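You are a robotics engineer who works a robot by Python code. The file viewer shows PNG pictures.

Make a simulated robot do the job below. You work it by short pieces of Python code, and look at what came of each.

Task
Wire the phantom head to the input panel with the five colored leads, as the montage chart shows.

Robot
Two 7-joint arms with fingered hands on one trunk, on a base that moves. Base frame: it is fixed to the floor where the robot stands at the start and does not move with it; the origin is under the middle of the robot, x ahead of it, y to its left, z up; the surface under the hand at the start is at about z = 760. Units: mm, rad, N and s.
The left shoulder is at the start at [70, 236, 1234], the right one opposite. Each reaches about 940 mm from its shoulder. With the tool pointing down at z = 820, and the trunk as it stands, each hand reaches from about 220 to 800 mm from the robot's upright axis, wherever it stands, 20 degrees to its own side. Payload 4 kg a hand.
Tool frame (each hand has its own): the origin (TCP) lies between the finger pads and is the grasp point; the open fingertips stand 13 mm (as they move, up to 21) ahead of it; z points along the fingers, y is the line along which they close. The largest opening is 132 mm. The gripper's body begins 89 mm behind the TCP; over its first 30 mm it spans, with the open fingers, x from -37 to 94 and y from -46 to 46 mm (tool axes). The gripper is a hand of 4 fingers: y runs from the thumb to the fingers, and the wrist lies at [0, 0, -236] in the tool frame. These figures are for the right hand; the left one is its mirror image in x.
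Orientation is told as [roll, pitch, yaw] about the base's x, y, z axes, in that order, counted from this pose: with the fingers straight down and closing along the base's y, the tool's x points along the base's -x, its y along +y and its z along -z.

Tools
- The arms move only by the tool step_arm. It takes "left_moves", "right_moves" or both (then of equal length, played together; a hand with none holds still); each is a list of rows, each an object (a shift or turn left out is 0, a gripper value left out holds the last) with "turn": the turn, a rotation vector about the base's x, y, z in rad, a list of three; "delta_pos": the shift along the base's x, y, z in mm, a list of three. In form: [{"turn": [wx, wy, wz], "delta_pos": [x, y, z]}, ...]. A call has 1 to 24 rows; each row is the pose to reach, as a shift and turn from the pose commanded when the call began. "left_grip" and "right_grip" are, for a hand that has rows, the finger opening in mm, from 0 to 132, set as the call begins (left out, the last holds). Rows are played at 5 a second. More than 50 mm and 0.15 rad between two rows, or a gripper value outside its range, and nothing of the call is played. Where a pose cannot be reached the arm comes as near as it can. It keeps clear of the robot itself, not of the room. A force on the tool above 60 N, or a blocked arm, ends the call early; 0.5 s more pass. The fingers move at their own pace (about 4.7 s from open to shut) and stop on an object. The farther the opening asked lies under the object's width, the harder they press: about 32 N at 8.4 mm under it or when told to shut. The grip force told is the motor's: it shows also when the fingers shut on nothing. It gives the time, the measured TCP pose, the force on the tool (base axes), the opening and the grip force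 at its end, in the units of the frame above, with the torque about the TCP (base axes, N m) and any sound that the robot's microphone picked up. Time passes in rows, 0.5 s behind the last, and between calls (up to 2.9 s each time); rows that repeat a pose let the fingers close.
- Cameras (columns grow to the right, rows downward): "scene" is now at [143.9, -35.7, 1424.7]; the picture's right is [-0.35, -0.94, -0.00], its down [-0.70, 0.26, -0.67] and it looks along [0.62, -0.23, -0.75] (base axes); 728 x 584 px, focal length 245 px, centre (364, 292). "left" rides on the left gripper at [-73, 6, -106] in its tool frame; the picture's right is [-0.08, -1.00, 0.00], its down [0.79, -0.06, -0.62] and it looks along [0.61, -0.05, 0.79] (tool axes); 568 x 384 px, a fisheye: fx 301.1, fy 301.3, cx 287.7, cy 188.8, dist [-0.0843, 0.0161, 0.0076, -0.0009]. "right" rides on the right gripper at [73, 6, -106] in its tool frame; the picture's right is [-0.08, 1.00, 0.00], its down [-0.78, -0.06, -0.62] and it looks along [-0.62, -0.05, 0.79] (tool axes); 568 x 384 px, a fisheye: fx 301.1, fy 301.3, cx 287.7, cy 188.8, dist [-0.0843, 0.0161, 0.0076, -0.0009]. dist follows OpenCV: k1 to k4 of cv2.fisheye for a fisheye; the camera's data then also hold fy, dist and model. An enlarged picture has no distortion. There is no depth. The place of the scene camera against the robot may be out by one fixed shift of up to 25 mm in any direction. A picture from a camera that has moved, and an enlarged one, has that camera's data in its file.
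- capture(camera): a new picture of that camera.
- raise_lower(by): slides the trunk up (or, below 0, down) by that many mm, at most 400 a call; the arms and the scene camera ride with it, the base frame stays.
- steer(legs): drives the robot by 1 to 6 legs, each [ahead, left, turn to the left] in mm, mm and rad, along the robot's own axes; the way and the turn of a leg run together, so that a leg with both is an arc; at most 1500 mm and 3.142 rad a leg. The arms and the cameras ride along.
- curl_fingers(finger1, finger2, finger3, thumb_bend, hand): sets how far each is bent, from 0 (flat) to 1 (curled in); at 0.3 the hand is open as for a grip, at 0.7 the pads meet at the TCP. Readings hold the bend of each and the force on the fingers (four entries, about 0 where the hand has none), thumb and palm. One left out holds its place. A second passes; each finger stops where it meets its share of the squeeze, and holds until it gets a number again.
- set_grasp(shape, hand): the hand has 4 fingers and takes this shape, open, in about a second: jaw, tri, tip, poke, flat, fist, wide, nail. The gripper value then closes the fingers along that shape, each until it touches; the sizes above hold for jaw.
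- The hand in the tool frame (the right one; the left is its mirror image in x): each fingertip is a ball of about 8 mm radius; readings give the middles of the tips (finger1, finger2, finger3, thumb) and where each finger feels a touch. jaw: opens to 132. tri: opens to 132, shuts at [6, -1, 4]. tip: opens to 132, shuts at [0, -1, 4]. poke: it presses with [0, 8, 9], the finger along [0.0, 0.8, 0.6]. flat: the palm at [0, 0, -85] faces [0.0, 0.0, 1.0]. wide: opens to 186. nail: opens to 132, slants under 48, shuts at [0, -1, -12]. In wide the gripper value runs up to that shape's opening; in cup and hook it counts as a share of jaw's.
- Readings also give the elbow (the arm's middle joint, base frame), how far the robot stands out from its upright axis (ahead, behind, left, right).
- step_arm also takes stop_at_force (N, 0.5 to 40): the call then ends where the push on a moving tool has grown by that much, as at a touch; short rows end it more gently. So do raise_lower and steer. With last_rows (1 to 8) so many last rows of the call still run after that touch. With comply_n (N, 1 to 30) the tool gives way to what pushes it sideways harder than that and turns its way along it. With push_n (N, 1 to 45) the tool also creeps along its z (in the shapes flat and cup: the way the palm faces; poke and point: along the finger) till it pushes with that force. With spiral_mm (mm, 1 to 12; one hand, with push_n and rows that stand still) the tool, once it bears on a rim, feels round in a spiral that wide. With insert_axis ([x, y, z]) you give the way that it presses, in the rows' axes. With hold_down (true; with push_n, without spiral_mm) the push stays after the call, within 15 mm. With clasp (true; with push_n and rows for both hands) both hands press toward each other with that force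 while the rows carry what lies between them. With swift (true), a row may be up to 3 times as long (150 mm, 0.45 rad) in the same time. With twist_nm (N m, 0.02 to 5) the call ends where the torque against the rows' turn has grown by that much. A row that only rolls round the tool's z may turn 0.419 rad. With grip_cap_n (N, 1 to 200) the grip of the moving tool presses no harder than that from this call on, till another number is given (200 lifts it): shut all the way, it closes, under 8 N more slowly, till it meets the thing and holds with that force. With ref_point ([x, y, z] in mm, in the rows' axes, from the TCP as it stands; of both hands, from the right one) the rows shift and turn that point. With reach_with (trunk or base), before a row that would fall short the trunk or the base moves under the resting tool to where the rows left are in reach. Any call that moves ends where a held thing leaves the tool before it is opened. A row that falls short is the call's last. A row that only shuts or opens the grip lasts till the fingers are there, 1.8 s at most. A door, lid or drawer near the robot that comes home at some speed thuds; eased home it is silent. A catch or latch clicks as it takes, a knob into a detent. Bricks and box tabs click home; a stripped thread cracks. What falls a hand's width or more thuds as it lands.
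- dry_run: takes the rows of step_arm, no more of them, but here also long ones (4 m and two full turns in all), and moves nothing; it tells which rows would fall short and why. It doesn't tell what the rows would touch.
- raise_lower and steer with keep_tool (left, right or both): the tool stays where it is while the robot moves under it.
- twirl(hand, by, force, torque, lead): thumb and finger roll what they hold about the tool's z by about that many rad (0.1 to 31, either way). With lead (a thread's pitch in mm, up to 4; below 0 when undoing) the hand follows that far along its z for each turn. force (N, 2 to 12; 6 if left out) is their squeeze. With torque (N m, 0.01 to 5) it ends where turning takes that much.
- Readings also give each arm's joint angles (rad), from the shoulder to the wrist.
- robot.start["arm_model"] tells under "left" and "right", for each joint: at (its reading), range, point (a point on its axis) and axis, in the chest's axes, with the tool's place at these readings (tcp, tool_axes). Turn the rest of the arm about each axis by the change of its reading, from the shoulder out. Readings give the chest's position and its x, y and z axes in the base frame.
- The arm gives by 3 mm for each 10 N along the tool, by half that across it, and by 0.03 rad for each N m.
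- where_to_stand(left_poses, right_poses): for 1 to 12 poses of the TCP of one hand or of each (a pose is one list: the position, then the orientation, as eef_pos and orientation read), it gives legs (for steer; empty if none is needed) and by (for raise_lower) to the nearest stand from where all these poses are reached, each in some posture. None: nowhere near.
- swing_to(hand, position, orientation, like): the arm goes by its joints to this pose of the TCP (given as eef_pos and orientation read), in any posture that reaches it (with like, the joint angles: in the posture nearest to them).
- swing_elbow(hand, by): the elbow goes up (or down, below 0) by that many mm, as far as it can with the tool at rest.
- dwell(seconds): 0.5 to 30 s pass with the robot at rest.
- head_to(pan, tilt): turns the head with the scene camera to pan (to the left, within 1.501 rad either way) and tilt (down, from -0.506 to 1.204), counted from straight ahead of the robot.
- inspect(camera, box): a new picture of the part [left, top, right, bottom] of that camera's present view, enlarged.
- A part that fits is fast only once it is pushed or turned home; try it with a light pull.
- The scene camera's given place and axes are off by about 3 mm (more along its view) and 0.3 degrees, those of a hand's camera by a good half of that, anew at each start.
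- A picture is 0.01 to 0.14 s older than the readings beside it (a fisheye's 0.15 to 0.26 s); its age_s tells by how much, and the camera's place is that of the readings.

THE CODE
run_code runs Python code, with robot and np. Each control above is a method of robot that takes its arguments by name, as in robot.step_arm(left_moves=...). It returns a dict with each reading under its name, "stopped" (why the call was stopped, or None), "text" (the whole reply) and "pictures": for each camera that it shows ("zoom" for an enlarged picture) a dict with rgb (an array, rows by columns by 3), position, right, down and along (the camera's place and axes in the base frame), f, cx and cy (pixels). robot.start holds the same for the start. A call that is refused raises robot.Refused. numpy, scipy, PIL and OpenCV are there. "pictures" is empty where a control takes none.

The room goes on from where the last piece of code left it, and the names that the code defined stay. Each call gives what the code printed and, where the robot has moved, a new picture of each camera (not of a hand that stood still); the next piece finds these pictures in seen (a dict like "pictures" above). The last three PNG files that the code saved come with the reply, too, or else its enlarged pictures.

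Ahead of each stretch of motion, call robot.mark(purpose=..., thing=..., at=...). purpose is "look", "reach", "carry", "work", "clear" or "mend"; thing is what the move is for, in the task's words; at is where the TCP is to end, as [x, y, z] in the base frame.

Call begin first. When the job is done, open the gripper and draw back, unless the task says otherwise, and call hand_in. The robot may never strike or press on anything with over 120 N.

Request:
begin()

```text
The code runs in /workdir/runs/start0.
time_s: 0.0
left_eef_pos: [483.7, -48.6, 1102.6]
left_orientation: [0.002, 0.003, -0.001]
left_force: [0.2, -0.5, -0.6]
left_ft_torque: [0.03, -0.03, 0.01]
left_width: 131.7
left_grasp_force: 0.1
left_shape: jaw
left_bend: [0.3, 0.3, 0.3, 0.3]
left_finger forces: [0.0, 0.1, 0.0, 0.1, 0.0, 0.0]
left_fingertips: [[-22.8, 73.3, 5.2], [0.6, 74.0, 5.2], [22.8, 73.5, 4.3], [0.0, -76.5, 3.8]]
left_joint angles: [2.321, 0.016, -1.977, 1.611, -1.143, 0.733, -1.541]
left_elbow: [331.5, 212.7, 1461.7]
right_eef_pos: [438.8, -471.2, 1071.4]
right_orientation: [0.002, 0.002, 0.0]
right_force: [0.2, 0.5, -0.3]
right_ft_torque: [0.01, 0.0, 0.01]
right_width: 131.7
right_grasp_force: 0.1
right_shape: jaw
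right_bend: [0.3, 0.3, 0.3, 0.3]
right_finger forces: [0.1, 0.0, 0.0, 0.0, 0.0, 0.0]
right_fingertips: [[22.8, 73.8, 4.7], [0.4, 74.3, 5.1], [-22.6, 73.8, 5.0], [0.1, -75.4, 5.2]]
right_joint angles: [-0.237, 2.192, 0.206, 1.888, -1.283, 0.541, 0.539]
right_elbow: [149.7, -512.3, 1428.4]
trunk travel left (down, up): [-714.0, 226.0]
robot x, y, heading: [1.5, 0.3, -0.003]
stands out: [583.0, 288.0, 301.0, 599.0]
chest position: [3.5, -2.5, 1232.9]
chest axes: [[1.0, 0.0, -0.003], [0.0, 1.0, 0.0019], [0.003, -0.0019, 1.0]]
head pan, tilt: [-0.353, 0.84]
at 0 s; pictures: scene, right, left
```

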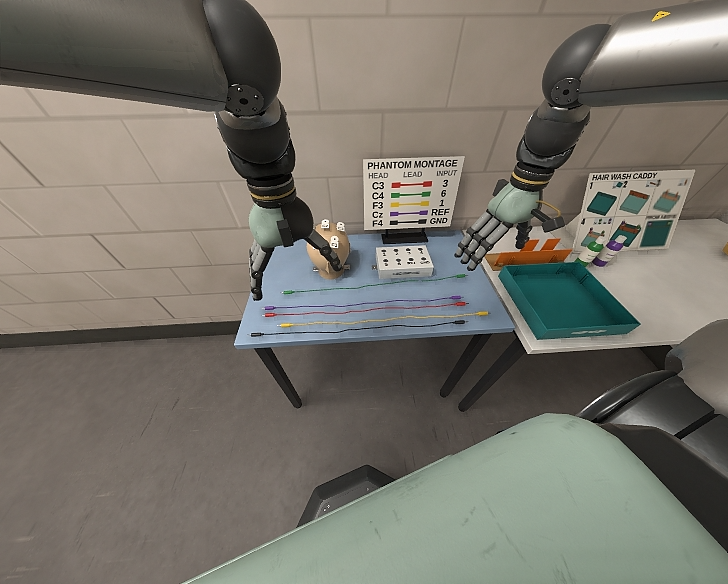

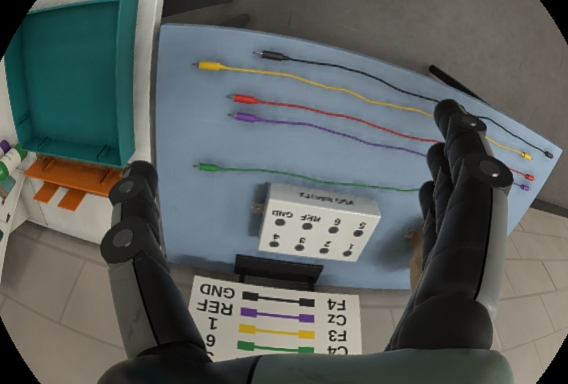

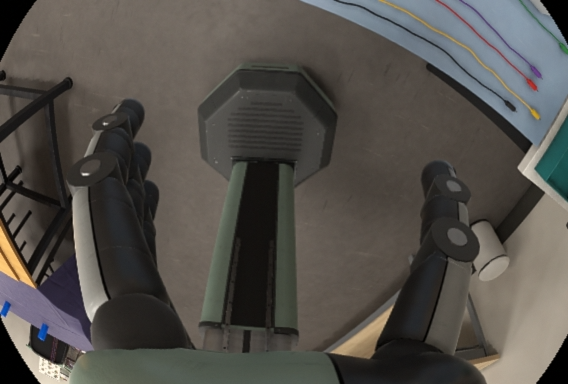

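```python
from PIL import Image
import cv2
print(robot.start.keys())
print(robot.start['arm_model'])
for k,v in robot.start['pictures'].items():
    print(k,{a:b for a,b in v.items() if a!='rgb'})
Z={}
def zoom(cam,box,name):
    r=robot.inspect(camera=cam,box=box)
    p=r['pictures']['zoom']; Z[name]=p
    Image.fromarray(p['rgb']).save(name+'.png')
    print(name,p['rgb'].shape,{a:b for a,b in p.items() if a!='rgb'})
    return p
zoom('scene',[350,145,475,245],'chart')
zoom('scene',[290,205,410,300],'head')
zoom('scene',[230,200,520,360],'table');
```

```text
dict_keys(['stopped', 'text', 'time_s', 'left_eef_pos', 'left_orientation', 'left_force', 'left_ft_torque', 'left_width', 'left_grasp_force', 'left_shape', 'left_bend', 'left_finger forces', 'left_fingertips', 'left_joint angles', 'left_elbow', 'right_eef_pos', 'right_orientation', 'right_force', 'right_ft_torque', 'right_width', 'right_grasp_force', 'right_shape', 'right_bend', 'right_finger forces', 'right_fingertips', 'right_joint angles', 'right_elbow', 'trunk travel left (down, up)', 'robot x, y, heading', 'stands out', 'chest position', 'chest axes', 'head pan, tilt', 'pictures', 'arm_model'])
{'left': {'at': [2.32216, 0.01606, -1.97816, 1.61146, -1.14302, 0.73304, -1.54147], 'range': [[-1.15192, 2.96706], [-0.40143, 2.56563], [-2.56563, 2.56563], [0.03491, 2.51327], [-1.46608, 1.46608], [-2.00713, 2.00713], [-3.00197, 3.00197]], 'point': [[66.2, 164.6, 0.2], [66.2, 237.8, 0.0], [142.2, 239.6, 71.4], [328.2, 215.0, 229.2], [422.1, -43.0, 165.0], [474.9, -44.7, 106.9], [475.1, -44.8, 51.9]], 'axis': [[0.0, -1.0, 0.0019], [-0.6848, 0.0014, 0.7287], [-0.7286, -0.0173, -0.6847], [0.6242, 0.3949, -0.6742], [-0.7395, 0.02, -0.6729], [0.0294, 0.9996, -0.0026], [-0.0049, 0.0028, 1.0]], 'slides': [False, False, False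, False, False, False, False], 'tcp': [476.0, -45.3, -129.4], 'tool_axes': [[-1.0, 0.0001, -0.0049], [0.0002, 1.0, -0.0028], [0.0049, -0.0028, -1.0]]}, 'right': {'at': [-0.23667, 2.19283, 0.2056, 1.8888, -1.28264, 0.54123, 0.54], 'range': [[-1.15192, 2.96706], [-0.40143, 2.56563], [-2.56563, 2.56563], [0.03491, 2.51327], [-1.46608, 1.46608], [-2.00713, 2.00713], [-3.00197, 3.00197]], 'point': [[66.2, -159.9, 0.8], [66.2, -233.2, 0.9], [80.3, -317.8, 60.2], [144.2, -511.4, 196.3], [409.8, -431.7, 145.4], [430.9, -466.6, 78.3], [431.2, -466.7, 23.3]], 'axis': [[0.0, -1.0, 0.0019], [-0.9728, 0.0004, 0.2315], [0.1349, -0.8116, 0.5684], [-0.0144, 0.572, 0.8201], [0.4379, -0.7338, 0.5194], [0.8578, 0.514, 0.003], [0.0051, -0.0028, -1.0]], 'slides': [False, False, False, False, False, False, False], 'tcp': [432.1, -467.2, -158.0], 'tool_axes': [[-1.0, 0.0002, -0.0051], [0.0002, 1.0, -0.0028], [0.0051, -0.0028, -1.0]]}}
scene {'position': array([ 143.9,  -35.7, 1424.7]), 'right': array([-3.460e-01, -9.382e-01, -7.000e-04]), 'down': array([-0.7005,  0.2589, -0.665 ]), 'along': array([ 0.6241, -0.2296, -0.7468]), 'f': 245.4, 'cx': 364.0, 'cy': 292.0, 'age_s': 0.109}
right {'position': array([ 366.9, -465.7, 1179. ]), 'right': array([7.80e-02, 9.97e-01, 7.00e-04]), 'down': array([ 0.7862, -0.0619,  0.6148]), 'along': array([ 0.613 , -0.0474, -0.7887]), 'f': 301.1, 'cx': 287.7, 'cy': 188.8, 'fy': 301.3, 'dist': array([-0.0843,  0.0161,  0.0076, -0.0009]), 'model': 'fisheye', 'age_s': 0.244}
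left {'position': array([ 556. ,  -43.5, 1207.2]), 'right': array([ 7.76e-02, -9.97e-01, -9.00e-04]), 'down': array([-0.7835, -0.0615,  0.6184]), 'along': array([-0.6166, -0.0473, -0.7859]), 'f': 301.1, 'cx': 287.7, 'cy': 188.8, 'fy': 301.3, 'dist': array([-0.0843,  0.0161,  0.0076, -0.0009]), 'model': 'fisheye', 'age_s': 0.18}
chart (584, 728, 3) {'position': array([ 143.9,  -35.7, 1424.7]), 'right': array([-3.460e-01, -9.382e-01, -7.000e-04]), 'down': array([-0.7005,  0.2589, -0.665 ]), 'along': array([ 0.6241, -0.2296, -0.7468]), 'f': 1429.2, 'cx': 81.5, 'cy': 856.9, 'age_s': 0.109}
head (584, 728, 3) {'position': array([ 143.9,  -35.7, 1424.7]), 'right': array([-3.460e-01, -9.382e-01, -7.000e-04]), 'down': array([-0.7005,  0.2589, -0.665 ]), 'along': array([ 0.6241, -0.2296, -0.7468]), 'f': 1488.7, 'cx': 448.9, 'cy': 531.6, 'age_s': 0.109}
table (584, 728, 3) {'position': array([ 143.9,  -35.7, 1424.7]), 'right': array([-3.460e-01, -9.382e-01, -7.000e-04]), 'down': array([-0.7005,  0.2589, -0.665 ]), 'along': array([ 0.6241, -0.2296, -0.7468]), 'f': 616.0, 'cx': 336.4, 'cy': 322.1, 'age_s': 0.109}
at 0 s; pictures: chart.png, head.png, table.png
```

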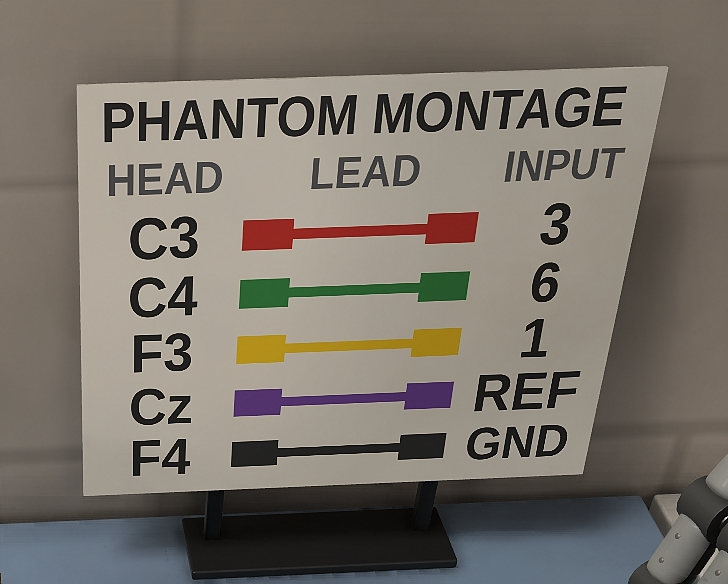

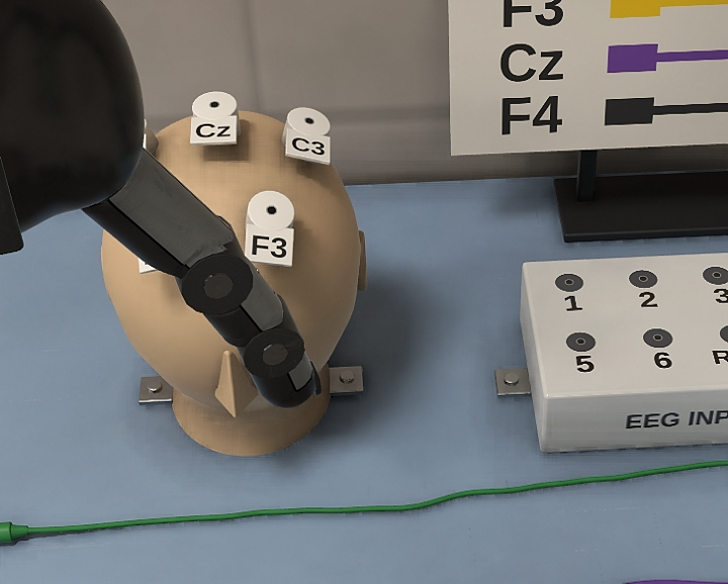

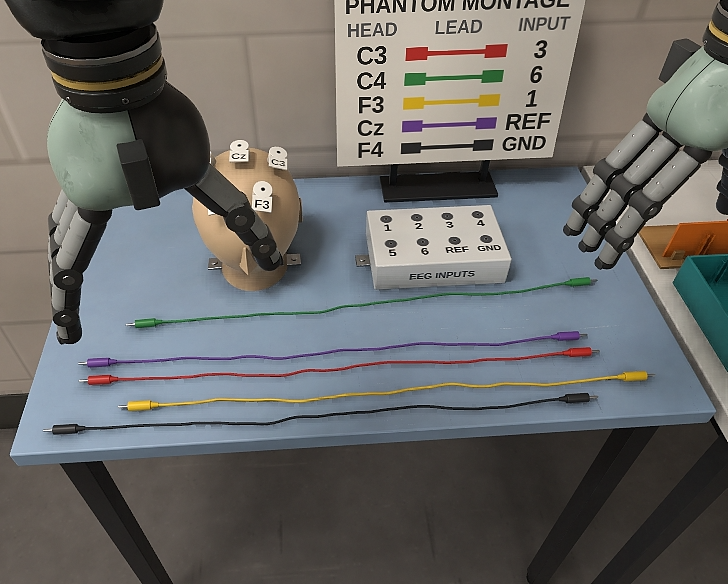

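```python
zoom('scene',[240,275,320,345],'lp')
zoom('scene',[425,265,505,335],'rp')
zoom('scene',[365,230,445,295],'panel');
```

```text
lp (584, 728, 3) {'position': array([ 143.9,  -35.7, 1424.7]), 'right': array([-3.460e-01, -9.382e-01, -7.000e-04]), 'down': array([-0.7005,  0.2589, -0.665 ]), 'along': array([ 0.6241, -0.2296, -0.7468]), 'f': 2047.3, 'cx': 1064.8, 'cy': 141.8, 'age_s': 0.109}
rp (584, 728, 3) {'position': array([ 143.9,  -35.7, 1424.7]), 'right': array([-3.460e-01, -9.382e-01, -7.000e-04]), 'down': array([-0.7005,  0.2589, -0.665 ]), 'along': array([ 0.6241, -0.2296, -0.7468]), 'f': 2047.3, 'cx': -478.6, 'cy': 225.3, 'age_s': 0.109}
panel (584, 728, 3) {'position': array([ 143.9,  -35.7, 1424.7]), 'right': array([-3.460e-01, -9.382e-01, -7.000e-04]), 'down': array([-0.7005,  0.2589, -0.665 ]), 'along': array([ 0.6241, -0.2296, -0.7468]), 'f': 2204.8, 'cx': -4.4, 'cy': 557.0, 'age_s': 0.109}
at 0 s; pictures: lp.png, rp.png, panel.png
```

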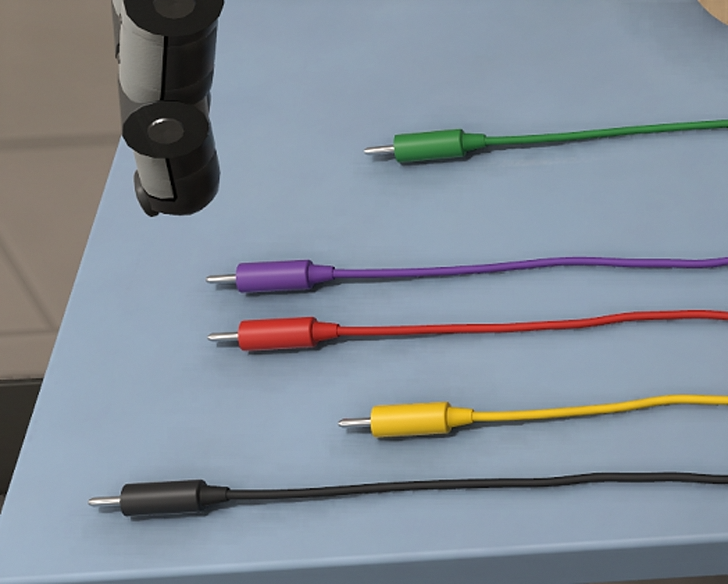

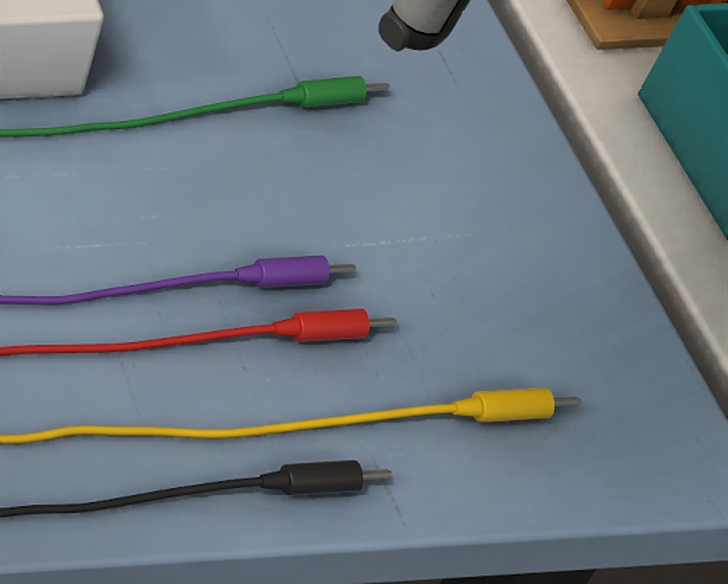

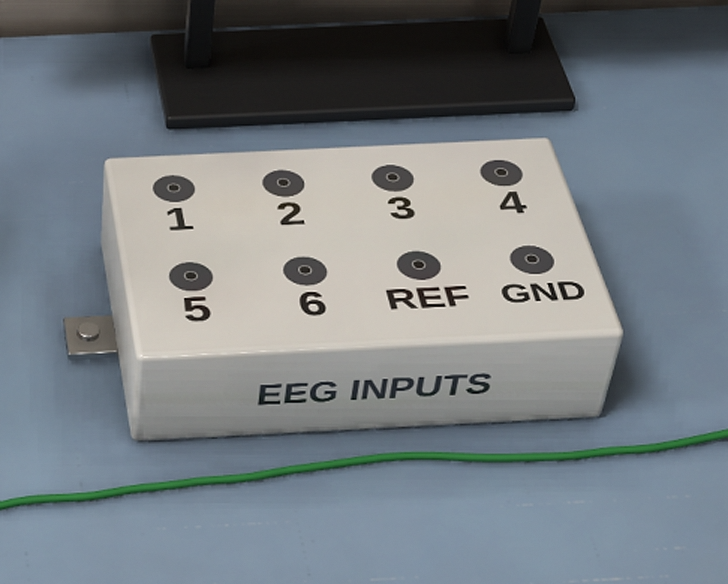

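```python
zoom('right',[180,35,310,135],'r_rp')
zoom('right',[245,170,395,275],'r_panel')
zoom('right',[480,130,568,205],'r_lp');
```

```text
r_rp (568, 568, 3) {'position': array([ 366.9, -465.7, 1179. ]), 'right': array([7.80e-02, 9.97e-01, 7.00e-04]), 'down': array([ 0.7862, -0.0619,  0.6148]), 'along': array([ 0.613 , -0.0474, -0.7887]), 'f': 1105.8, 'cx': 475.6, 'cy': 723.9, 'age_s': 0.244}
r_panel (568, 568, 3) {'position': array([ 366.9, -465.7, 1179. ]), 'right': array([7.80e-02, 9.97e-01, 7.00e-04]), 'down': array([ 0.7862, -0.0619,  0.6148]), 'along': array([ 0.613 , -0.0474, -0.7887]), 'f': 1053.2, 'cx': 155.7, 'cy': 153.3, 'age_s': 0.244}
r_lp (568, 568, 3) {'position': array([ 366.9, -465.7, 1179. ]), 'right': array([7.80e-02, 9.97e-01, 7.00e-04]), 'down': array([ 0.7862, -0.0619,  0.6148]), 'along': array([ 0.613 , -0.0474, -0.7887]), 'f': 714.0, 'cx': -555.8, 'cy': 370.0, 'age_s': 0.244}
at 0 s; pictures: r_rp.png, r_panel.png, r_lp.png
```

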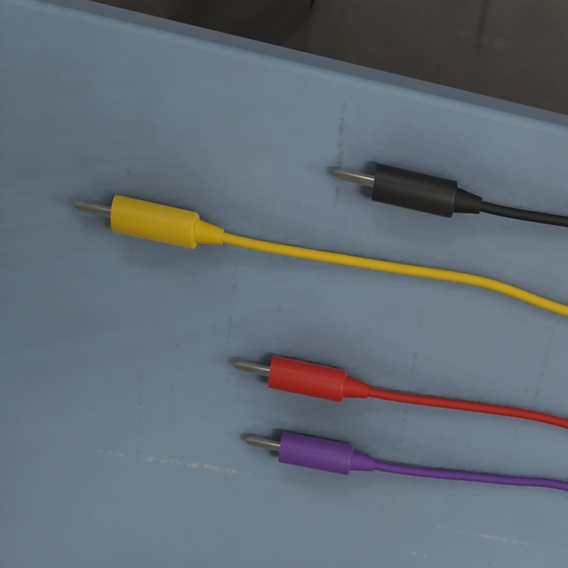

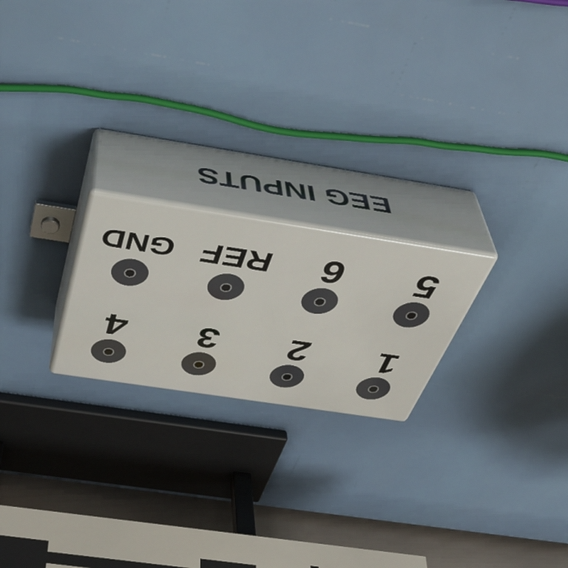

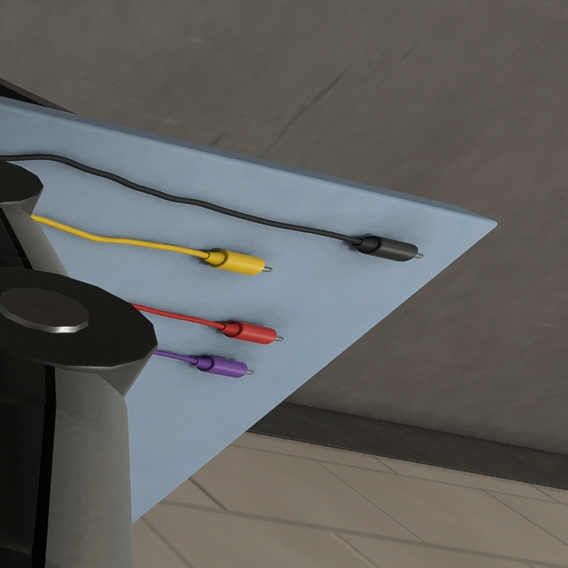

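```python
np.set_printoptions(precision=3,suppress=True,linewidth=150)
from scipy.spatial.transform import Rotation as Rot
from scipy.optimize import least_squares
def ray(p,u,v):
    if p.get('model')=='fisheye':
        K=np.array([[p['f'],0,p['cx']],[0,p['fy'],p['cy']],[0,0,1.]])
        x,y=cv2.fisheye.undistortPoints(np.array([[[u,v]]],float),K,np.array(p['dist'],float))[0,0]
    else:
        x=(u-p['cx'])/p['f']; y=(v-p['cy'])/p['f']
    d=x*np.array(p['right'])+y*np.array(p['down'])+np.array(p['along'])
    return np.array(p['position'],float),d/np.linalg.norm(d)
def onz(p,u,v,z,sh=0):
    o,d=ray(p,u,v);o=o+sh
    return o+d*(z-o[2])/d[2]
def tri(rs):
    A=np.zeros((3,3));b=np.zeros(3)
    for o,d in rs:
        M=np.eye(3)-np.outer(d,d);A+=M;b+=M@o
    X=np.linalg.solve(A,b)
    return X,[ (X-o)-d*((X-o)@d) for o,d in rs]
M={'1':(('panel',173.5,188),('r_panel',373,388.5)),
'2':(('panel',283.5,182.5),('r_panel',287,376.5)),
'3':(('panel',392.5,177.5),('r_panel',198.5,364)),
'4':(('panel',501,172.5),('r_panel',108.5,351)),
'5':(('panel',190.5,275.5),('r_panel',411,315)),
'6':(('panel',305,270),('r_panel',319.5,301)),
'REF':(('panel',418.5,265),('r_panel',226,287)),
'GND':(('panel',531.5,259),('r_panel',129.5,272.5)),
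'kR':(('rp',392,473),('r_rp',334,173)),
'yR':(('rp',580,401),('r_rp',74,206)),
'rR':(('rp',397,322),('r_rp',234,365)),
'pR':(('rp',356,268),('r_rp',245,440)),
'kL':(('lp',89,502),('r_lp',423,256)),
'yL':(('lp',339,423),('r_lp',272,269.5)),
'rL':(('lp',208,338),('r_lp',283,339)),
'pL':(('lp',206,280),('r_lp',254,373)),
}
def res(sh):
    out=[]
    for k,(a,b) in M.items():
        o,d=ray(Z[a[0]],*a[1:]); X,r=tri([(o+sh,d),ray(Z[b[0]],*b[1:])]); out+=list(r[0])
        if k[-1] in 'RL': out.append((X[2]-766)*0.2)
    return np.array(out)
for sh in [np.zeros(3),least_squares(res,np.zeros(3)).x]:
  print(sh)
  for k,(a,b) in M.items():
    o,d=ray(Z[a[0]],*a[1:]); X,r=tri([(o+sh,d),ray(Z[b[0]],*b[1:])]); print(k,X,np.linalg.norm(r[0]), onz(Z[b[0]],*b[1:],766) if k[-1] in 'RL' else '')
```

```text
[0. 0. 0.]
1 [ 847.266 -380.075  794.077] 3.0154734410658897 
2 [ 834.256 -428.382  793.343] 3.179906221819501 
3 [ 822.233 -477.255  791.484] 3.321376714881864 
4 [ 809.967 -526.322  789.682] 3.5439829105662173 
5 [ 788.502 -362.95   794.977] 3.548445577376704 
6 [ 775.408 -411.196  793.995] 3.736040631062955 
REF [ 762.666 -459.607  792.62 ] 3.771291882443434 
GND [ 750.549 -508.812  790.748] 4.088341941299359 
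kR [ 453.706 -518.526  758.613] 6.176753593258411 [ 446.603 -520.095  766.   ]
yR [ 456.49  -610.624  760.432] 6.211864395663235 [ 449.913 -611.624  766.   ]
rR [ 518.87  -568.965  755.078] 5.935438429085894 [ 509.298 -568.131  766.   ]
pR [ 550.909 -571.929  752.823] 6.115705073233073 [ 539.173 -570.148  766.   ]
kL [651.882 165.889 760.323] 3.3972390691626217 [644.004 153.98  766.   ]
yL [655.852  73.706 759.305] 3.696128988651911 [646.871  61.974 766.   ]
rL [716.589 118.119 758.902] 3.00858650573211 [706.853 105.48  766.   ]
pL [747.752 116.533 758.709] 2.733508340476071 [737.537 103.906 766.   ]
[ -7.685 -11.195  -2.604]
1 [ 824.936 -383.478  808.41 ] 0.09564471481465806 
2 [ 810.893 -429.856  808.975] 0.20923305798820444 
3 [ 797.656 -476.449  808.651] 0.291029775739546 
4 [ 784.018 -522.826  808.617] 0.43961346200802404 
5 [ 768.815 -367.075  808.623] 0.2287720051839134 
6 [ 754.904 -413.52   808.875] 0.33195581723108886 
REF [ 741.228 -459.823  808.92 ] 0.27519024640108536 
GND [ 728.046 -506.528  808.685] 0.47521185600730986 
kR [ 446.632 -519.919  766.747] 0.18890132206348156 [ 446.603 -520.095  766.   ]
yR [ 449.902 -611.31   766.692] 0.14540743848285645 [ 449.913 -611.624  766.   ]
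rR [ 509.296 -568.019  766.314] 0.10825504408304848 [ 509.298 -568.131  766.   ]
pR [ 539.653 -570.048  765.946] 0.4487956950009433 [ 539.173 -570.148  766.   ]
kL [643.09  153.242 765.975] 0.7772558017507222 [644.004 153.98  766.   ]
yL [646.359  61.717 765.862] 0.5041334118609957 [646.871  61.974 766.   ]
rL [706.223 105.53  765.356] 0.8967708810637987 [706.853 105.48  766.   ]
pL [736.737 103.839 765.344] 1.0333695208627407 [737.537 103.906 766.   ]
at 0 s; pictures: none, as the robot has not moved
```

```python
SH=least_squares(res,np.zeros(3)).x
P=lambda n,u,v,z: onz(Z[n],u,v,z,SH)
tc=[P('table',10,456,760),P('table',717,412,760),P('table',583,167,760),P('table',45,345,760),P('table',300,179,760)]
print('table',np.array(tc)); d=tc[0]-tc[1]; print('yaw',-np.arctan2(d[0],d[1]),np.linalg.norm(d))
b1,b2=P('head',155,384,766),P('head',347,376,766); print('bolts',b1,b2,(b1+b2)/2)
for z in (940,960,980,1000):
    print(z,'Cz',P('head',214.5,104,z),'C3',P('head',309,121,z),'F3',P('head',271.5,210,z))
print('chart base',P('chart',192,578,760),P('chart',457,567,760))
for z in (840,860,880): print('chart bottom',P('chart',84,495,z),P('chart',583,473,z))
for z in (1040,1060,1080): print('chart top',P('chart',77,85,z),P('chart',668,66,z))
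PL={'gL':('lp',(364,152),(395,149),(464,143),(487,141)),'pL':('lp',(206,280),(237,278),(311,275),(334,273)),'rL':('lp',(208,338),(239,336),(316,332),(338,331)),'yL':('lp',(339,423),(372,422),(449,418),(472,416)),'kL':('lp',(89,502),(121,500),(204,496),(229,494)),
'gR':('rp',(389,87),(365,89),(302,94),(281,97)),'pR':('rp',(356,268),(328,270),(259,273),(237,275)),'rR':('rp',(397,322),(369,323),(297,326),(275,328)),'yR':('rp',(580,401),(553,403),(477,406),(454,408)),'kR':('rp',(392,473),(361,475),(285,479),(261,481))}
PL0={}
for k,v in PL.items():
    q=np.array([P(v[0],*uv,766.5) for uv in v[1:]]); PL0[k]=q
    a=q[0]-q[3]
    print(k,(q[1]+q[2])/2,np.linalg.norm(np.diff(q,axis=0),axis=1),np.degrees(np.arctan2(a[1],a[0])))
print('dia',np.linalg.norm(onz(Z['r_rp'],158,203,766)-onz(Z['r_rp'],151,241,766)))
print('panel',P('panel',105,159,808),P('panel',549,139,808),P('panel',623,332,808),P('panel',123,359,808))
```

```text
table [[ 623.076  193.725  760.   ]
 [ 377.821 -651.905  760.   ]
 [ 892.341 -812.626  760.   ]
 [ 790.192  145.282  760.   ]
 [1038.655 -308.821  760.   ]]
yaw -0.2822809960888112 880.4764024982355
bolts [ 870.505 -114.409  766.   ] [ 834.698 -233.327  766.   ] [ 852.602 -173.868  766.   ]
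940 Cz [ 899.493 -182.447  940.   ] C3 [ 863.501 -229.046  940.   ] F3 [ 789.066 -185.777  940.   ]
960 Cz [ 867.828 -176.823  960.   ] C3 [ 833.33 -221.49  960.  ] F3 [ 761.982 -180.016  960.   ]
980 Cz [ 836.163 -171.2    980.   ] C3 [ 803.158 -213.933  980.   ] F3 [ 734.898 -174.254  980.   ]
1000 Cz [ 804.498 -165.576 1000.   ] C3 [ 772.986 -206.376 1000.   ] F3 [ 707.814 -168.493 1000.   ]
chart base [ 923.806 -425.28   760.   ] [ 866.661 -618.689  760.   ]
chart bottom [ 942.191 -345.585  840.   ] [ 843.69  -690.368  840.   ]
chart bottom [ 914.499 -335.323  860.   ] [ 819.382 -668.259  860.   ]
chart bottom [ 886.807 -325.06   880.   ] [ 795.075 -646.15   880.   ]
chart top [1125.395 -408.133 1040.   ] [1012.881 -810.794 1040.   ]
chart top [1073.618 -389.224 1060.   ] [ 966.994 -770.809 1060.   ]
chart top [1021.842 -370.316 1080.   ] [ 921.107 -730.825 1080.   ]
gL [776.102   7.489 766.5  ] [12.982 29.042  9.714] 76.70589799545472
pL [726.584  77.389 766.5  ] [12.315 29.638  9.141] 73.75279428600133
rL [696.528  79.11  766.5  ] [12.033 30.052  8.616] 73.59786251699231
yL [637.14   35.674 766.5  ] [12.521 29.136  8.68 ] 73.37553603975631
kL [634.045 127.172 766.5  ] [11.639 30.38   9.101] 73.59577679907196
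gR [ 632.492 -623.362  766.5  ] [11.369 29.688 10.203] -103.03229827202328
pR [ 547.259 -543.787  766.5  ] [12.118 29.444  9.554] -105.94459422623702
rR [ 517.3   -542.391  766.5  ] [11.67  30.032  9.348] -106.72219625233828
yR [ 457.652 -586.025  766.5  ] [11.121 30.719  9.485] -106.40982210169213
kR [ 454.589 -493.904  766.5  ] [12.281 29.895  9.531] -106.13397061005853
dia 13.293646032211745
panel [ 854.742 -363.242  808.   ] [ 798.931 -555.43   808.   ] [ 676.156 -519.804  808.   ] [ 732.341 -321.324  808.   ]
at 0 s; pictures: none, as the robot has not moved
```

```python
zoom('scene',[440,160,580,280],'rhand')
zoom('right',[380,80,540,280],'r_f')
zoom('right',[80,140,200,280],'r_t');
```

```text
rhand (584, 728, 3) {'position': array([ 143.9,  -35.7, 1424.7]), 'right': array([-0.346, -0.938, -0.001]), 'down': array([-0.701,  0.259, -0.665]), 'along': array([ 0.624, -0.23 , -0.747]), 'f': 1194.3, 'cx': -346.5, 'cy': 642.4, 'age_s': 0.109}
r_f (568, 568, 3) {'position': array([ 366.9, -465.7, 1179. ]), 'right': array([0.078, 0.997, 0.001]), 'down': array([ 0.786, -0.062,  0.615]), 'along': array([ 0.613, -0.047, -0.789]), 'f': 542.0, 'cx': -166.0, 'cy': 312.7, 'age_s': 0.244}
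r_t (568, 568, 3) {'position': array([ 366.9, -465.7, 1179. ]), 'right': array([0.078, 0.997, 0.001]), 'down': array([ 0.786, -0.062,  0.615]), 'along': array([ 0.613, -0.047, -0.789]), 'f': 918.9, 'cx': 846.1, 'cy': 193.7, 'age_s': 0.244}
at 0 s; pictures: rhand.png, r_f.png, r_t.png
```

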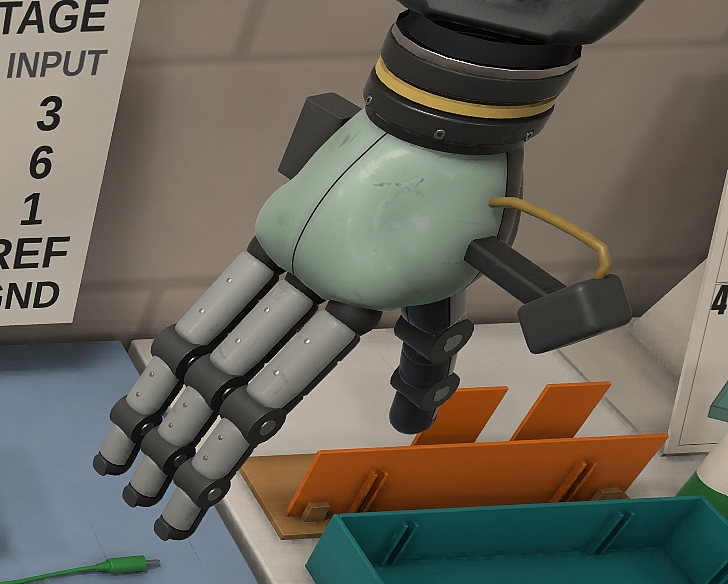

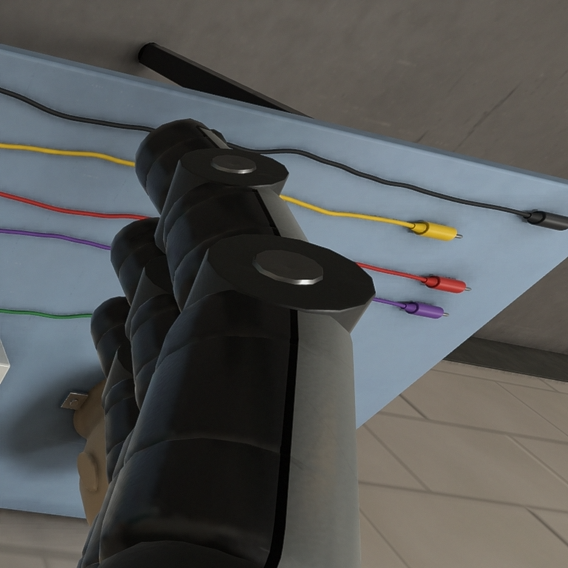

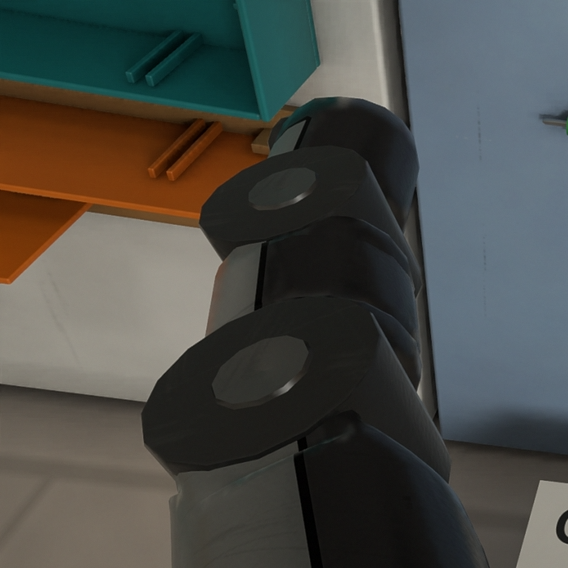

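```python
PSI=-0.284
E1=np.array([np.cos(PSI),np.sin(PSI),0]);E2=np.array([-np.sin(PSI),np.cos(PSI),0]);UP=np.array([0,0,1.])
TF=np.array([E1,E2,UP]).T
T=lambda u,v,z: TF@np.array([u,v,z],float)
U=lambda p: np.asarray(p,float)@TF
R0=np.diag([-1.,1,-1])
o2R=lambda o: Rot.from_euler('xyz',o).as_matrix()@R0
R2o=lambda R: Rot.from_matrix(R@R0.T).as_euler('xyz')
nrm=lambda v: np.asarray(v,float)/np.linalg.norm(v)
CS={'left':-1,'right':1}
def handR(h,a,b,th):
    # a: plug axis (to pin); b: unit perpendicular, direction the fingers point at th=0
    a=nrm(a);b=nrm(b-a*(a@b))
    z=np.cos(th)*b+np.sin(th)*a; c=np.cos(th)*a-np.sin(th)*b
    x=CS[h]*c
    return np.array([x,np.cross(z,x),z]).T
AM=robot.start['arm_model']
def fk(h,q):
    m=AM[h];R=np.eye(3);t=np.zeros(3);pts=[]
    for i in range(7):
        p=np.array(m['point'][i]);ax=nrm(m['axis'][i])
        pts.append(R@p+t)
        Ri=Rot.from_rotvec(ax*(q[i]-m['at'][i])).as_matrix()
        t=R@(p-Ri@p)+t;R=R@Ri
    return R@np.array(m['tcp'])+t,R@np.array(m['tool_axes']).T,np.array(pts)
def ik(h,p,R,q0,C,CR):
    p=CR.T@(p-C);R=CR.T@R
    rg=np.array(AM[h]['range']);mid=rg.mean(1);hw=(rg[:,1]-rg[:,0])/2
    def f(q):
        a,b,_=fk(h,q)
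        return np.r_[a-p,300*Rot.from_matrix(b@R.T).as_rotvec(),0.5*(q-q0),2*((q-mid)/hw)**4]
    s=least_squares(f,np.clip(q0,rg[:,0]+1e-3,rg[:,1]-1e-3),bounds=(rg[:,0],rg[:,1]))
    return s.x,np.linalg.norm(s.fun[:6]),CR@fk(h,s.x)[2][3]+C
TH=np.radians(45)
poses={'left':[(T(573,300,772),handR('left',E2,-UP,TH)),(T(602,213,772),handR('left',E2,-UP,TH)),(T(743,224,772),handR('left',E2,-UP,TH)),(T(867,22,975),handR('left',T(0,.3,-1),-E2,TH)),(T(867,122,975),handR('left',T(0,-.3,-1),-E2,TH)),(T(800,40,965),handR('left',T(.3,.2,-1),-E2,TH))],
'right':[(T(575,-347,772),handR('right',-E2,-UP,TH)),(T(603,-434,772),handR('right',-E2,-UP,TH)),(T(782,-421,772),handR('right',-E2,-UP,TH)),(T(899,-137,828),handR('right',-UP,E2,TH)),(T(841,-282,828),handR('right',-UP,E2,TH)),(T(899,-137,828),handR('right',-UP,E2+E1*.6,TH))]}
for us in (170,220):
  C=T(us,-75,1233)
  for h in poses:
    q=np.array(AM[h]['at'])
    for p,R in poses[h]:
        q,e,el=ik(h,p,R,q,C,TF); print(us,h,U(p),q,round(e,2),U(el).round())
print(robot.where_to_stand(left_poses=[list(p)+list(R2o(R)) for p,R in poses['left']],right_poses=[list(p)+list(R2o(R)) for p,R in poses['right']])['text'])
```

```text
170 left [573. 300. 772.] [ 1.626  0.262 -2.566  1.836 -1.399 -0.196  0.037] 0.03 [ 577.  236. 1226.]
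170 left [602. 213. 772.] [ 1.635 -0.002 -2.564  1.682 -1.362  0.026  0.063] 0.02 [ 585.  145. 1230.]
170 left [743. 224. 772.] [ 1.493 -0.024 -2.504  1.006 -1.43   0.046 -0.489] 0.04 [ 580.  136. 1182.]
170 left [867.  22. 975.] [ 1.758  0.303 -1.994  0.889 -1.035  0.758 -0.792] 0.01 [ 573.  239. 1285.]
170 left [867. 122. 975.] [ 1.535  0.551 -1.917  0.685 -0.744  1.286 -0.937] 0.01 [ 547.  319. 1212.]
170 left [800.  40. 965.] [ 1.588  0.803 -1.657  1.631 -0.872  0.213 -0.76 ] 0.0 [ 500.  391. 1235.]
170 right [ 575. -347.  772.] [-1.152  2.566  0.605  2.201 -1.212 -0.187 -0.115] 149.78 [ 521. -482. 1334.]
170 right [ 603. -434.  772.] [-1.152  2.566  0.47   2.083 -1.16  -0.24  -0.24 ] 112.7 [ 521. -485. 1331.]
170 right [ 782. -421.  772.] [-1.152  2.566  0.545  1.765 -1.059 -0.176 -0.559] 164.4 [ 521. -484. 1333.]
170 right [ 899. -137.  828.] [-1.152  2.566  0.521  1.588  0.044  0.461 -0.2  ] 159.35 [ 521. -484. 1332.]
170 right [ 841. -282.  828.] [-1.152  2.566  0.255  1.469  0.264  0.641 -0.206] 92.54 [ 518. -491. 1328.]
170 right [ 899. -137.  828.] [-1.152  2.566  0.517  1.696  0.05   0.11   0.19 ] 128.07 [ 521. -484. 1332.]
220 left [573. 300. 772.] [ 1.598  0.275 -2.566  1.984 -1.436 -0.247  0.199] 0.03 [ 626.  241. 1217.]
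220 left [602. 213. 772.] [ 1.635 -0.012 -2.566  1.847 -1.357 -0.002  0.231] 0.02 [ 634.  142. 1230.]
220 left [743. 224. 772.] [ 1.573  0.011 -2.538  1.308 -1.395  0.043 -0.27 ] 0.03 [ 634.  149. 1209.]
220 left [867.  22. 975.] [ 1.778  0.488 -1.905  1.249 -1.01   0.585 -0.656] 0.0 [ 602.  300. 1290.]
220 left [867. 122. 975.] [ 1.496  0.775 -1.722  1.055 -0.841  1.05  -0.96 ] 0.0 [ 555.  384. 1209.]
220 left [800.  40. 965.] [ 1.55   0.907 -1.603  1.838 -0.891  0.126 -0.696] 0.0 [ 525.  417. 1227.]
220 right [ 575. -347.  772.] [-1.152  2.566  0.585  2.298 -1.219 -0.198 -0.02 ] 147.71 [ 571. -483. 1334.]
220 right [ 603. -434.  772.] [-1.152  2.566  0.442  2.185 -1.17  -0.267 -0.143] 107.94 [ 570. -486. 1331.]
220 right [ 782. -421.  772.] [-1.152  2.566  0.536  1.848 -1.099 -0.188 -0.473] 147.27 [ 571. -484. 1332.]
220 right [ 899. -137.  828.] [-1.152  2.566  0.498  1.646  0.061  0.444 -0.207] 130.12 [ 571. -485. 1332.]
220 right [ 841. -282.  828.] [-1.152  2.566  0.199  1.53   0.324  0.626 -0.216] 65.4 [ 568. -492. 1327.]
220 right [ 899. -137.  828.] [-1.152  2.566  0.492  1.768  0.071  0.064  0.181] 101.3 [ 571. -485. 1332.]
legs: [[300.0, -225.0, 0.0]]
by: 0.0
at 0 s; pictures: scene
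```

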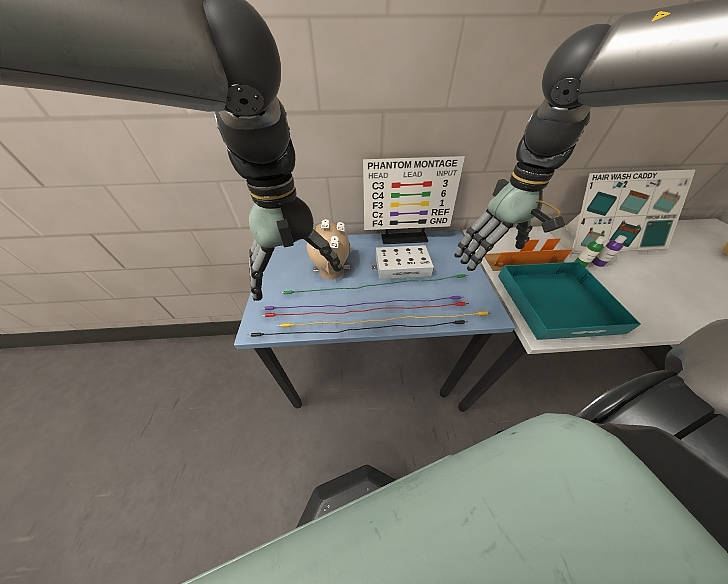

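```python
import time
_AM={h:(np.array(AM[h]['point']),np.array([nrm(a) for a in AM[h]['axis']]),np.array(AM[h]['at']),np.array(AM[h]['tcp']),np.array(AM[h]['tool_axes']).T) for h in ('left','right')}
RG=np.array(AM['left']['range']);MID=RG.mean(1);HW=(RG[:,1]-RG[:,0])/2
def fk2(h,q):
    Pn,Ax,at,tcp,TA=_AM[h];R=np.eye(3);t=np.zeros(3);pts=[];axs=[]
    Rs=Rot.from_rotvec(Ax*(q-at)[:,None]).as_matrix()
    for i in range(7):
        pts.append(R@Pn[i]+t);axs.append(R@Ax[i])
        t=R@(Pn[i]-Rs[i]@Pn[i])+t;R=R@Rs[i]
    return R@tcp+t,R@TA,np.array(pts),np.array(axs)
def ik(h,p,R,q0,C,CR,n=80):
    p=CR.T@(p-C);R=CR.T@R;q=np.array(q0,float)
    for it in range(n):
        a,b,pts,axs=fk2(h,q)
        e=np.r_[(p-a)/300,Rot.from_matrix(R@b.T).as_rotvec()]
        J=np.vstack([np.cross(axs,a-pts).T/300,axs.T])
        Ji=J.T@np.linalg.inv(J@J.T+1e-3*np.eye(6))
        s=(q-MID)/HW
        dq=Ji@e+(np.eye(7)-np.linalg.pinv(J)@J)@(-0.25*s**5/HW)*(it<n-8)
        m=np.abs(dq).max()
        q=np.clip(q+dq*min(1,0.3/(m+1e-9)),RG[:,0],RG[:,1])
    return q,np.linalg.norm(e)*300,CR@pts[3]+C
marg=lambda q: min((q-RG[:,0]).min(),(RG[:,1]-q).min())
rng=np.random.default_rng(0)
t0=time.time()
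C=T(220,-75,1233)
for h in poses:
    for p,R in poses[h]:
        sols=[]
        for k in range(14):
            q,e,el=ik(h,p,R,MID+HW*rng.uniform(-.8,.8,7),C,TF,120)
            if e<1 and not any(np.abs(q-s[0]).max()<0.6 for s in sols): sols.append((q,el))
        print(h,U(p))
        for q,el in sols: print('    ',q,round(marg(q),2),U(el).round())
print(time.time()-t0)
```

```text
left [573. 300. 772.]
left [602. 213. 772.]
left [743. 224. 772.]
     [ 1.572  0.013 -2.535  1.307 -1.399  0.039 -0.272] 0.03 [ 634.  149. 1209.]
left [867.  22. 975.]
     [ 1.784  0.488 -1.916  1.252 -1.     0.591 -0.649] 0.47 [ 602.  300. 1291.]
     [ 1.997 -0.246  2.566  1.15   1.306  0.381  0.85 ] 0.0 [ 607.   95. 1351.]
left [867. 122. 975.]
     [ 1.501  0.777 -1.733  1.06  -0.825  1.053 -0.948] 0.64 [ 555.  384. 1210.]
left [800.  40. 965.]
     [ 1.506  0.906 -1.541  1.834 -0.926  0.113 -0.711] 0.54 [ 525.  417. 1219.]
     [-1.026  2.42   0.69   1.883 -0.309  0.261 -0.436] 0.13 [ 533.  378. 1355.]
right [ 575. -347.  772.]
     [ 1.632 -0.063 -2.566  1.912 -1.339  0.014  0.333] 0.0 [ 633. -269. 1230.]
right [ 603. -434.  772.]
right [ 782. -421.  772.]
     [ 0.498  0.347 -0.53   1.366 -0.566 -1.991 -2.301] 0.02 [ 470. -412.  956.]
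right [ 899. -137.  828.]
     [ 1.357  0.351 -1.78   0.779 -0.793  0.74  -0.929] 0.67 [ 614. -399. 1157.]
     [ 1.102 -0.253  0.765  0.506  1.161 -1.572  1.831] 0.15 [ 602. -243. 1101.]
right [ 841. -282.  828.]
     [ 1.339  0.723 -1.725  1.048 -0.898  0.733 -1.107] 0.57 [ 559. -515. 1166.]
right [ 899. -137.  828.]
     [ 0.931  0.566 -1.044  1.313 -0.861 -0.115 -0.67 ] 0.61 [ 543. -472. 1064.]
     [ 1.682 -0.347  2.483  1.251  1.095 -0.362  1.103] 0.05 [ 620. -208. 1247.]
8.48917293548584
at 0 s; pictures: none, as the robot has not moved
```

```python
def mk(TH):
  return {'left':[(T(573,300,772),handR('left',E2,-UP,TH)),(T(602,213,772),handR('left',E2,-UP,TH)),(T(602,213,850),handR('left',E2,-UP,TH)),(T(743,224,772),handR('left',E2,-UP,TH)),(T(867,22,975),handR('left',T(0,.3,-1),-E2,TH)),(T(867,122,975),handR('left',T(0,-.3,-1),-E2,TH)),(T(800,40,965),handR('left',T(.3,.2,-1),-E2,TH))],
'right':[(T(575,-347,772),handR('right',-E2,-UP,TH)),(T(575,-347,850),handR('right',-E2,-UP,TH)),(T(603,-434,772),handR('right',-E2,-UP,TH)),(T(782,-421,772),handR('right',-E2,-UP,TH)),(T(899,-137,828),handR('right',-UP,E2,TH)),(T(899,-234,828),handR('right',-UP,E2,TH)),(T(841,-282,828),handR('right',-UP,E2,TH))]}
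for thd in (35,45):
 ps=mk(np.radians(thd))
 for us in (220,270,320):
  for zc in (1300,1370,1440):
    C=T(us,-65,zc);out=[]
    for h in ps:
      for p,R in ps[h]:
        best=-1
        for q0 in ([1.2,.3,-1.9,1.4,-1,0,0],[0.3,.3,-.8,1.4,-.6,-1,-1]):
            q,e,el=ik(h,p,R,q0,C,TF,50)
            if e<1: best=max(best,marg(q))
        out.append(best)
    print(thd,us,zc,np.round(out,2))
```

```text
35 220 1300 [ 0.09  0.09  0.06  0.13  0.55  0.78  0.78  0.07  0.05  0.13  0.24  0.4  -1.    0.66]
35 220 1370 [ 0.26  0.15  0.09  0.34  0.6   0.6   0.88  0.15  0.07  0.28  0.46 -1.   -1.   -1.  ]
35 220 1440 [ 0.48  0.36  0.14  0.6   0.65 -1.    0.94  0.35  0.15  0.53  0.45 -1.   -1.   -1.  ]
35 270 1300 [0.1  0.06 0.05 0.15 0.57 0.88 0.6  0.04 0.04 0.11 0.16 0.82 0.7  0.8 ]
35 270 1370 [0.26 0.13 0.05 0.24 0.61 0.86 0.71 0.14 0.03 0.27 0.41 0.46 0.29 0.7 ]
35 270 1440 [ 0.46  0.32  0.12  0.52  0.67  0.66  0.86  0.32  0.12  0.49  0.57 -1.   -1.   -1.  ]
35 320 1300 [0.12 0.02 0.04 0.13 0.58 0.92 0.45 0.   0.02 0.12 0.16 0.87 0.82 0.83]
35 320 1370 [0.27 0.12 0.02 0.18 0.63 0.94 0.55 0.13 0.   0.28 0.32 0.86 0.75 0.84]
35 320 1440 [ 0.45  0.3   0.1   0.43  0.69  0.87  0.7   0.31  0.11  0.47  0.52  0.39 -1.    0.63]
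45 220 1300 [0.   0.   0.   0.04 0.48 0.72 0.67 0.   0.   0.02 0.2  0.51 0.45 0.68]
45 220 1370 [ 0.14  0.05  0.    0.29  0.51  0.74  0.76  0.05  0.    0.17  0.53 -1.   -1.    0.5 ]
45 220 1440 [ 0.34  0.26  0.06  0.47  0.56  0.45  0.86  0.24  0.04  0.4   0.27 -1.   -1.   -1.  ]
45 270 1300 [-1.    0.    0.    0.06  0.49  0.73  0.54 -1.    0.    0.    0.1   0.73  0.7   0.69]
45 270 1370 [ 0.13  0.02  0.    0.16  0.53  0.8   0.64  0.02 -1.    0.15  0.34  0.61  0.52  0.77]
45 270 1440 [ 0.3   0.2   0.01  0.5   0.58  0.81  0.78  0.19  0.    0.34  0.58 -1.   -1.    0.49]
45 320 1300 [-1.   -1.    0.    0.02  0.49  0.77  0.39 -1.    0.   -1.    0.08  0.76  0.72  0.73]
45 320 1370 [ 0.12  0.   -1.    0.1   0.54  0.83  0.48  0.   -1.    0.14  0.23  0.82  0.79  0.81]
45 320 1440 [ 0.28  0.17  0.    0.34  0.59  0.89  0.62  0.17 -1.    0.31  0.55  0.61  0.52  0.81]
at 0 s; pictures: none, as the robot has not moved
```

```python
pl=robot.start['pictures']['left']
for name,uv in dict(colL=(232,160),colR=(294,163),topL=(200,326),topR=(299,332)).items():
    o,d=ray(pl,*uv)
    print(name,[ (o+d*(x-o[0])/d[0]).round() for x in (40,80,120,160)])
for uv in [(237,68),(298,72),(199,108),(338,116)]: print(uv,[onz(pl,*uv,z).round() for z in (100,200)])
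ps=robot.start['pictures']['scene']
for uv in [(366,464),(316,488),(394,480)]: print(uv,[onz(ps,*uv,z,SH).round() for z in (100,200)])
print('legs',U(onz(ps,298,406,0,SH)),U(onz(ps,444,396,0,SH)),U(onz(ps,462,410,0,SH)))
zoom('left',[100,0,484,384],'col');
for thd in (35,40):
 TH=np.radians(thd);ps=mk(TH)
 ps['right']=ps['right'][:4]+[(p,handR('right',-UP,E2+E1*.7,TH)) for p,R in ps['right'][4:]]
 for us in (250,290):
  for zc in (1400,1430):
    C=T(us,-65,zc);out=[]
    for h in ps:
      for p,R in ps[h]:
        best=-1
        for q0 in ([1.2,.3,-1.9,1.4,-1,0,0],[0.3,.3,-.8,1.4,-.6,-1,-1]):
            q,e,el=ik(h,p,R,q0,C,TF,50)
            if e<1: best=max(best,marg(q))
        out.append(best)
    print(thd,us,zc,np.round(out,2))
```

```text
colL [array([ 40.,  93., 421.]), array([ 80.,  82., 482.]), array([120.,  72., 543.]), array([160.,  61., 604.])]
colR [array([  40., -103.,  417.]), array([ 80., -98., 478.]), array([120., -94., 539.]), array([160., -89., 601.])]
topL [array([ 40.,  81., 980.]), array([ 80.,  71., 997.]), array([ 120.,   61., 1015.]), array([ 160.,   52., 1033.])]
topR [array([  40., -104.,  976.]), array([  80., -100.,  994.]), array([ 120.,  -95., 1012.]), array([ 160.,  -90., 1030.])]
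(237, 68) [array([253., 127., 100.]), array([280., 111., 200.])]
(298, 72) [array([ 249., -105.,  100.]), array([ 277., -100.,  200.])]
(199, 108) [array([ 78., 284., 100.]), array([121., 255., 200.])]
(338, 116) [array([  78., -284.,  100.]), array([ 121., -263.,  200.])]
(366, 464) [array([ 278., -108.,  100.]), array([ 268., -103.,  200.])]
(316, 488) [array([273., 119., 100.]), array([263., 107., 200.])]
(394, 480) [array([ 184., -200.,  100.]), array([ 180., -189.,  200.])]
legs [596.556 325.975   0.   ] [ 593.301 -488.679   -0.   ] [ 513.873 -565.085    0.   ]
col (568, 568, 3) {'position': array([ 556. ,  -43.5, 1207.2]), 'right': array([ 0.078, -0.997, -0.001]), 'down': array([-0.783, -0.061,  0.618]), 'along': array([-0.617, -0.047, -0.786]), 'f': 278.8, 'cx': 273.7, 'cy': 276.2, 'age_s': 0.18}
35 250 1400 [0.34 0.21 0.09 0.4  0.63 0.7  0.84 0.21 0.07 0.36 0.49 0.92 0.96 1.  ]
35 250 1430 [0.43 0.3  0.12 0.51 0.65 0.55 0.91 0.3  0.1  0.46 0.58 0.85 0.8  0.99]
35 290 1400 [0.34 0.2  0.06 0.31 0.65 0.88 0.7  0.21 0.03 0.35 0.5  1.   1.   0.99]
35 290 1430 [0.42 0.28 0.08 0.45 0.67 0.83 0.77 0.29 0.09 0.45 0.51 0.95 0.99 0.98]
40 250 1400 [0.27 0.16 0.04 0.36 0.58 0.78 0.8  0.15 0.02 0.3  0.52 0.92 1.   0.99]
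40 250 1430 [0.35 0.24 0.07 0.54 0.61 0.65 0.87 0.24 0.05 0.39 0.61 0.85 0.85 0.98]
40 290 1400 [0.26 0.14 0.01 0.27 0.6  0.88 0.66 0.14 0.   0.28 0.46 1.   1.   0.99]
40 290 1430 [0.34 0.22 0.03 0.41 0.62 0.85 0.73 0.22 0.03 0.37 0.54 0.95 0.99 0.98]
at 0 s; pictures: col.png
```

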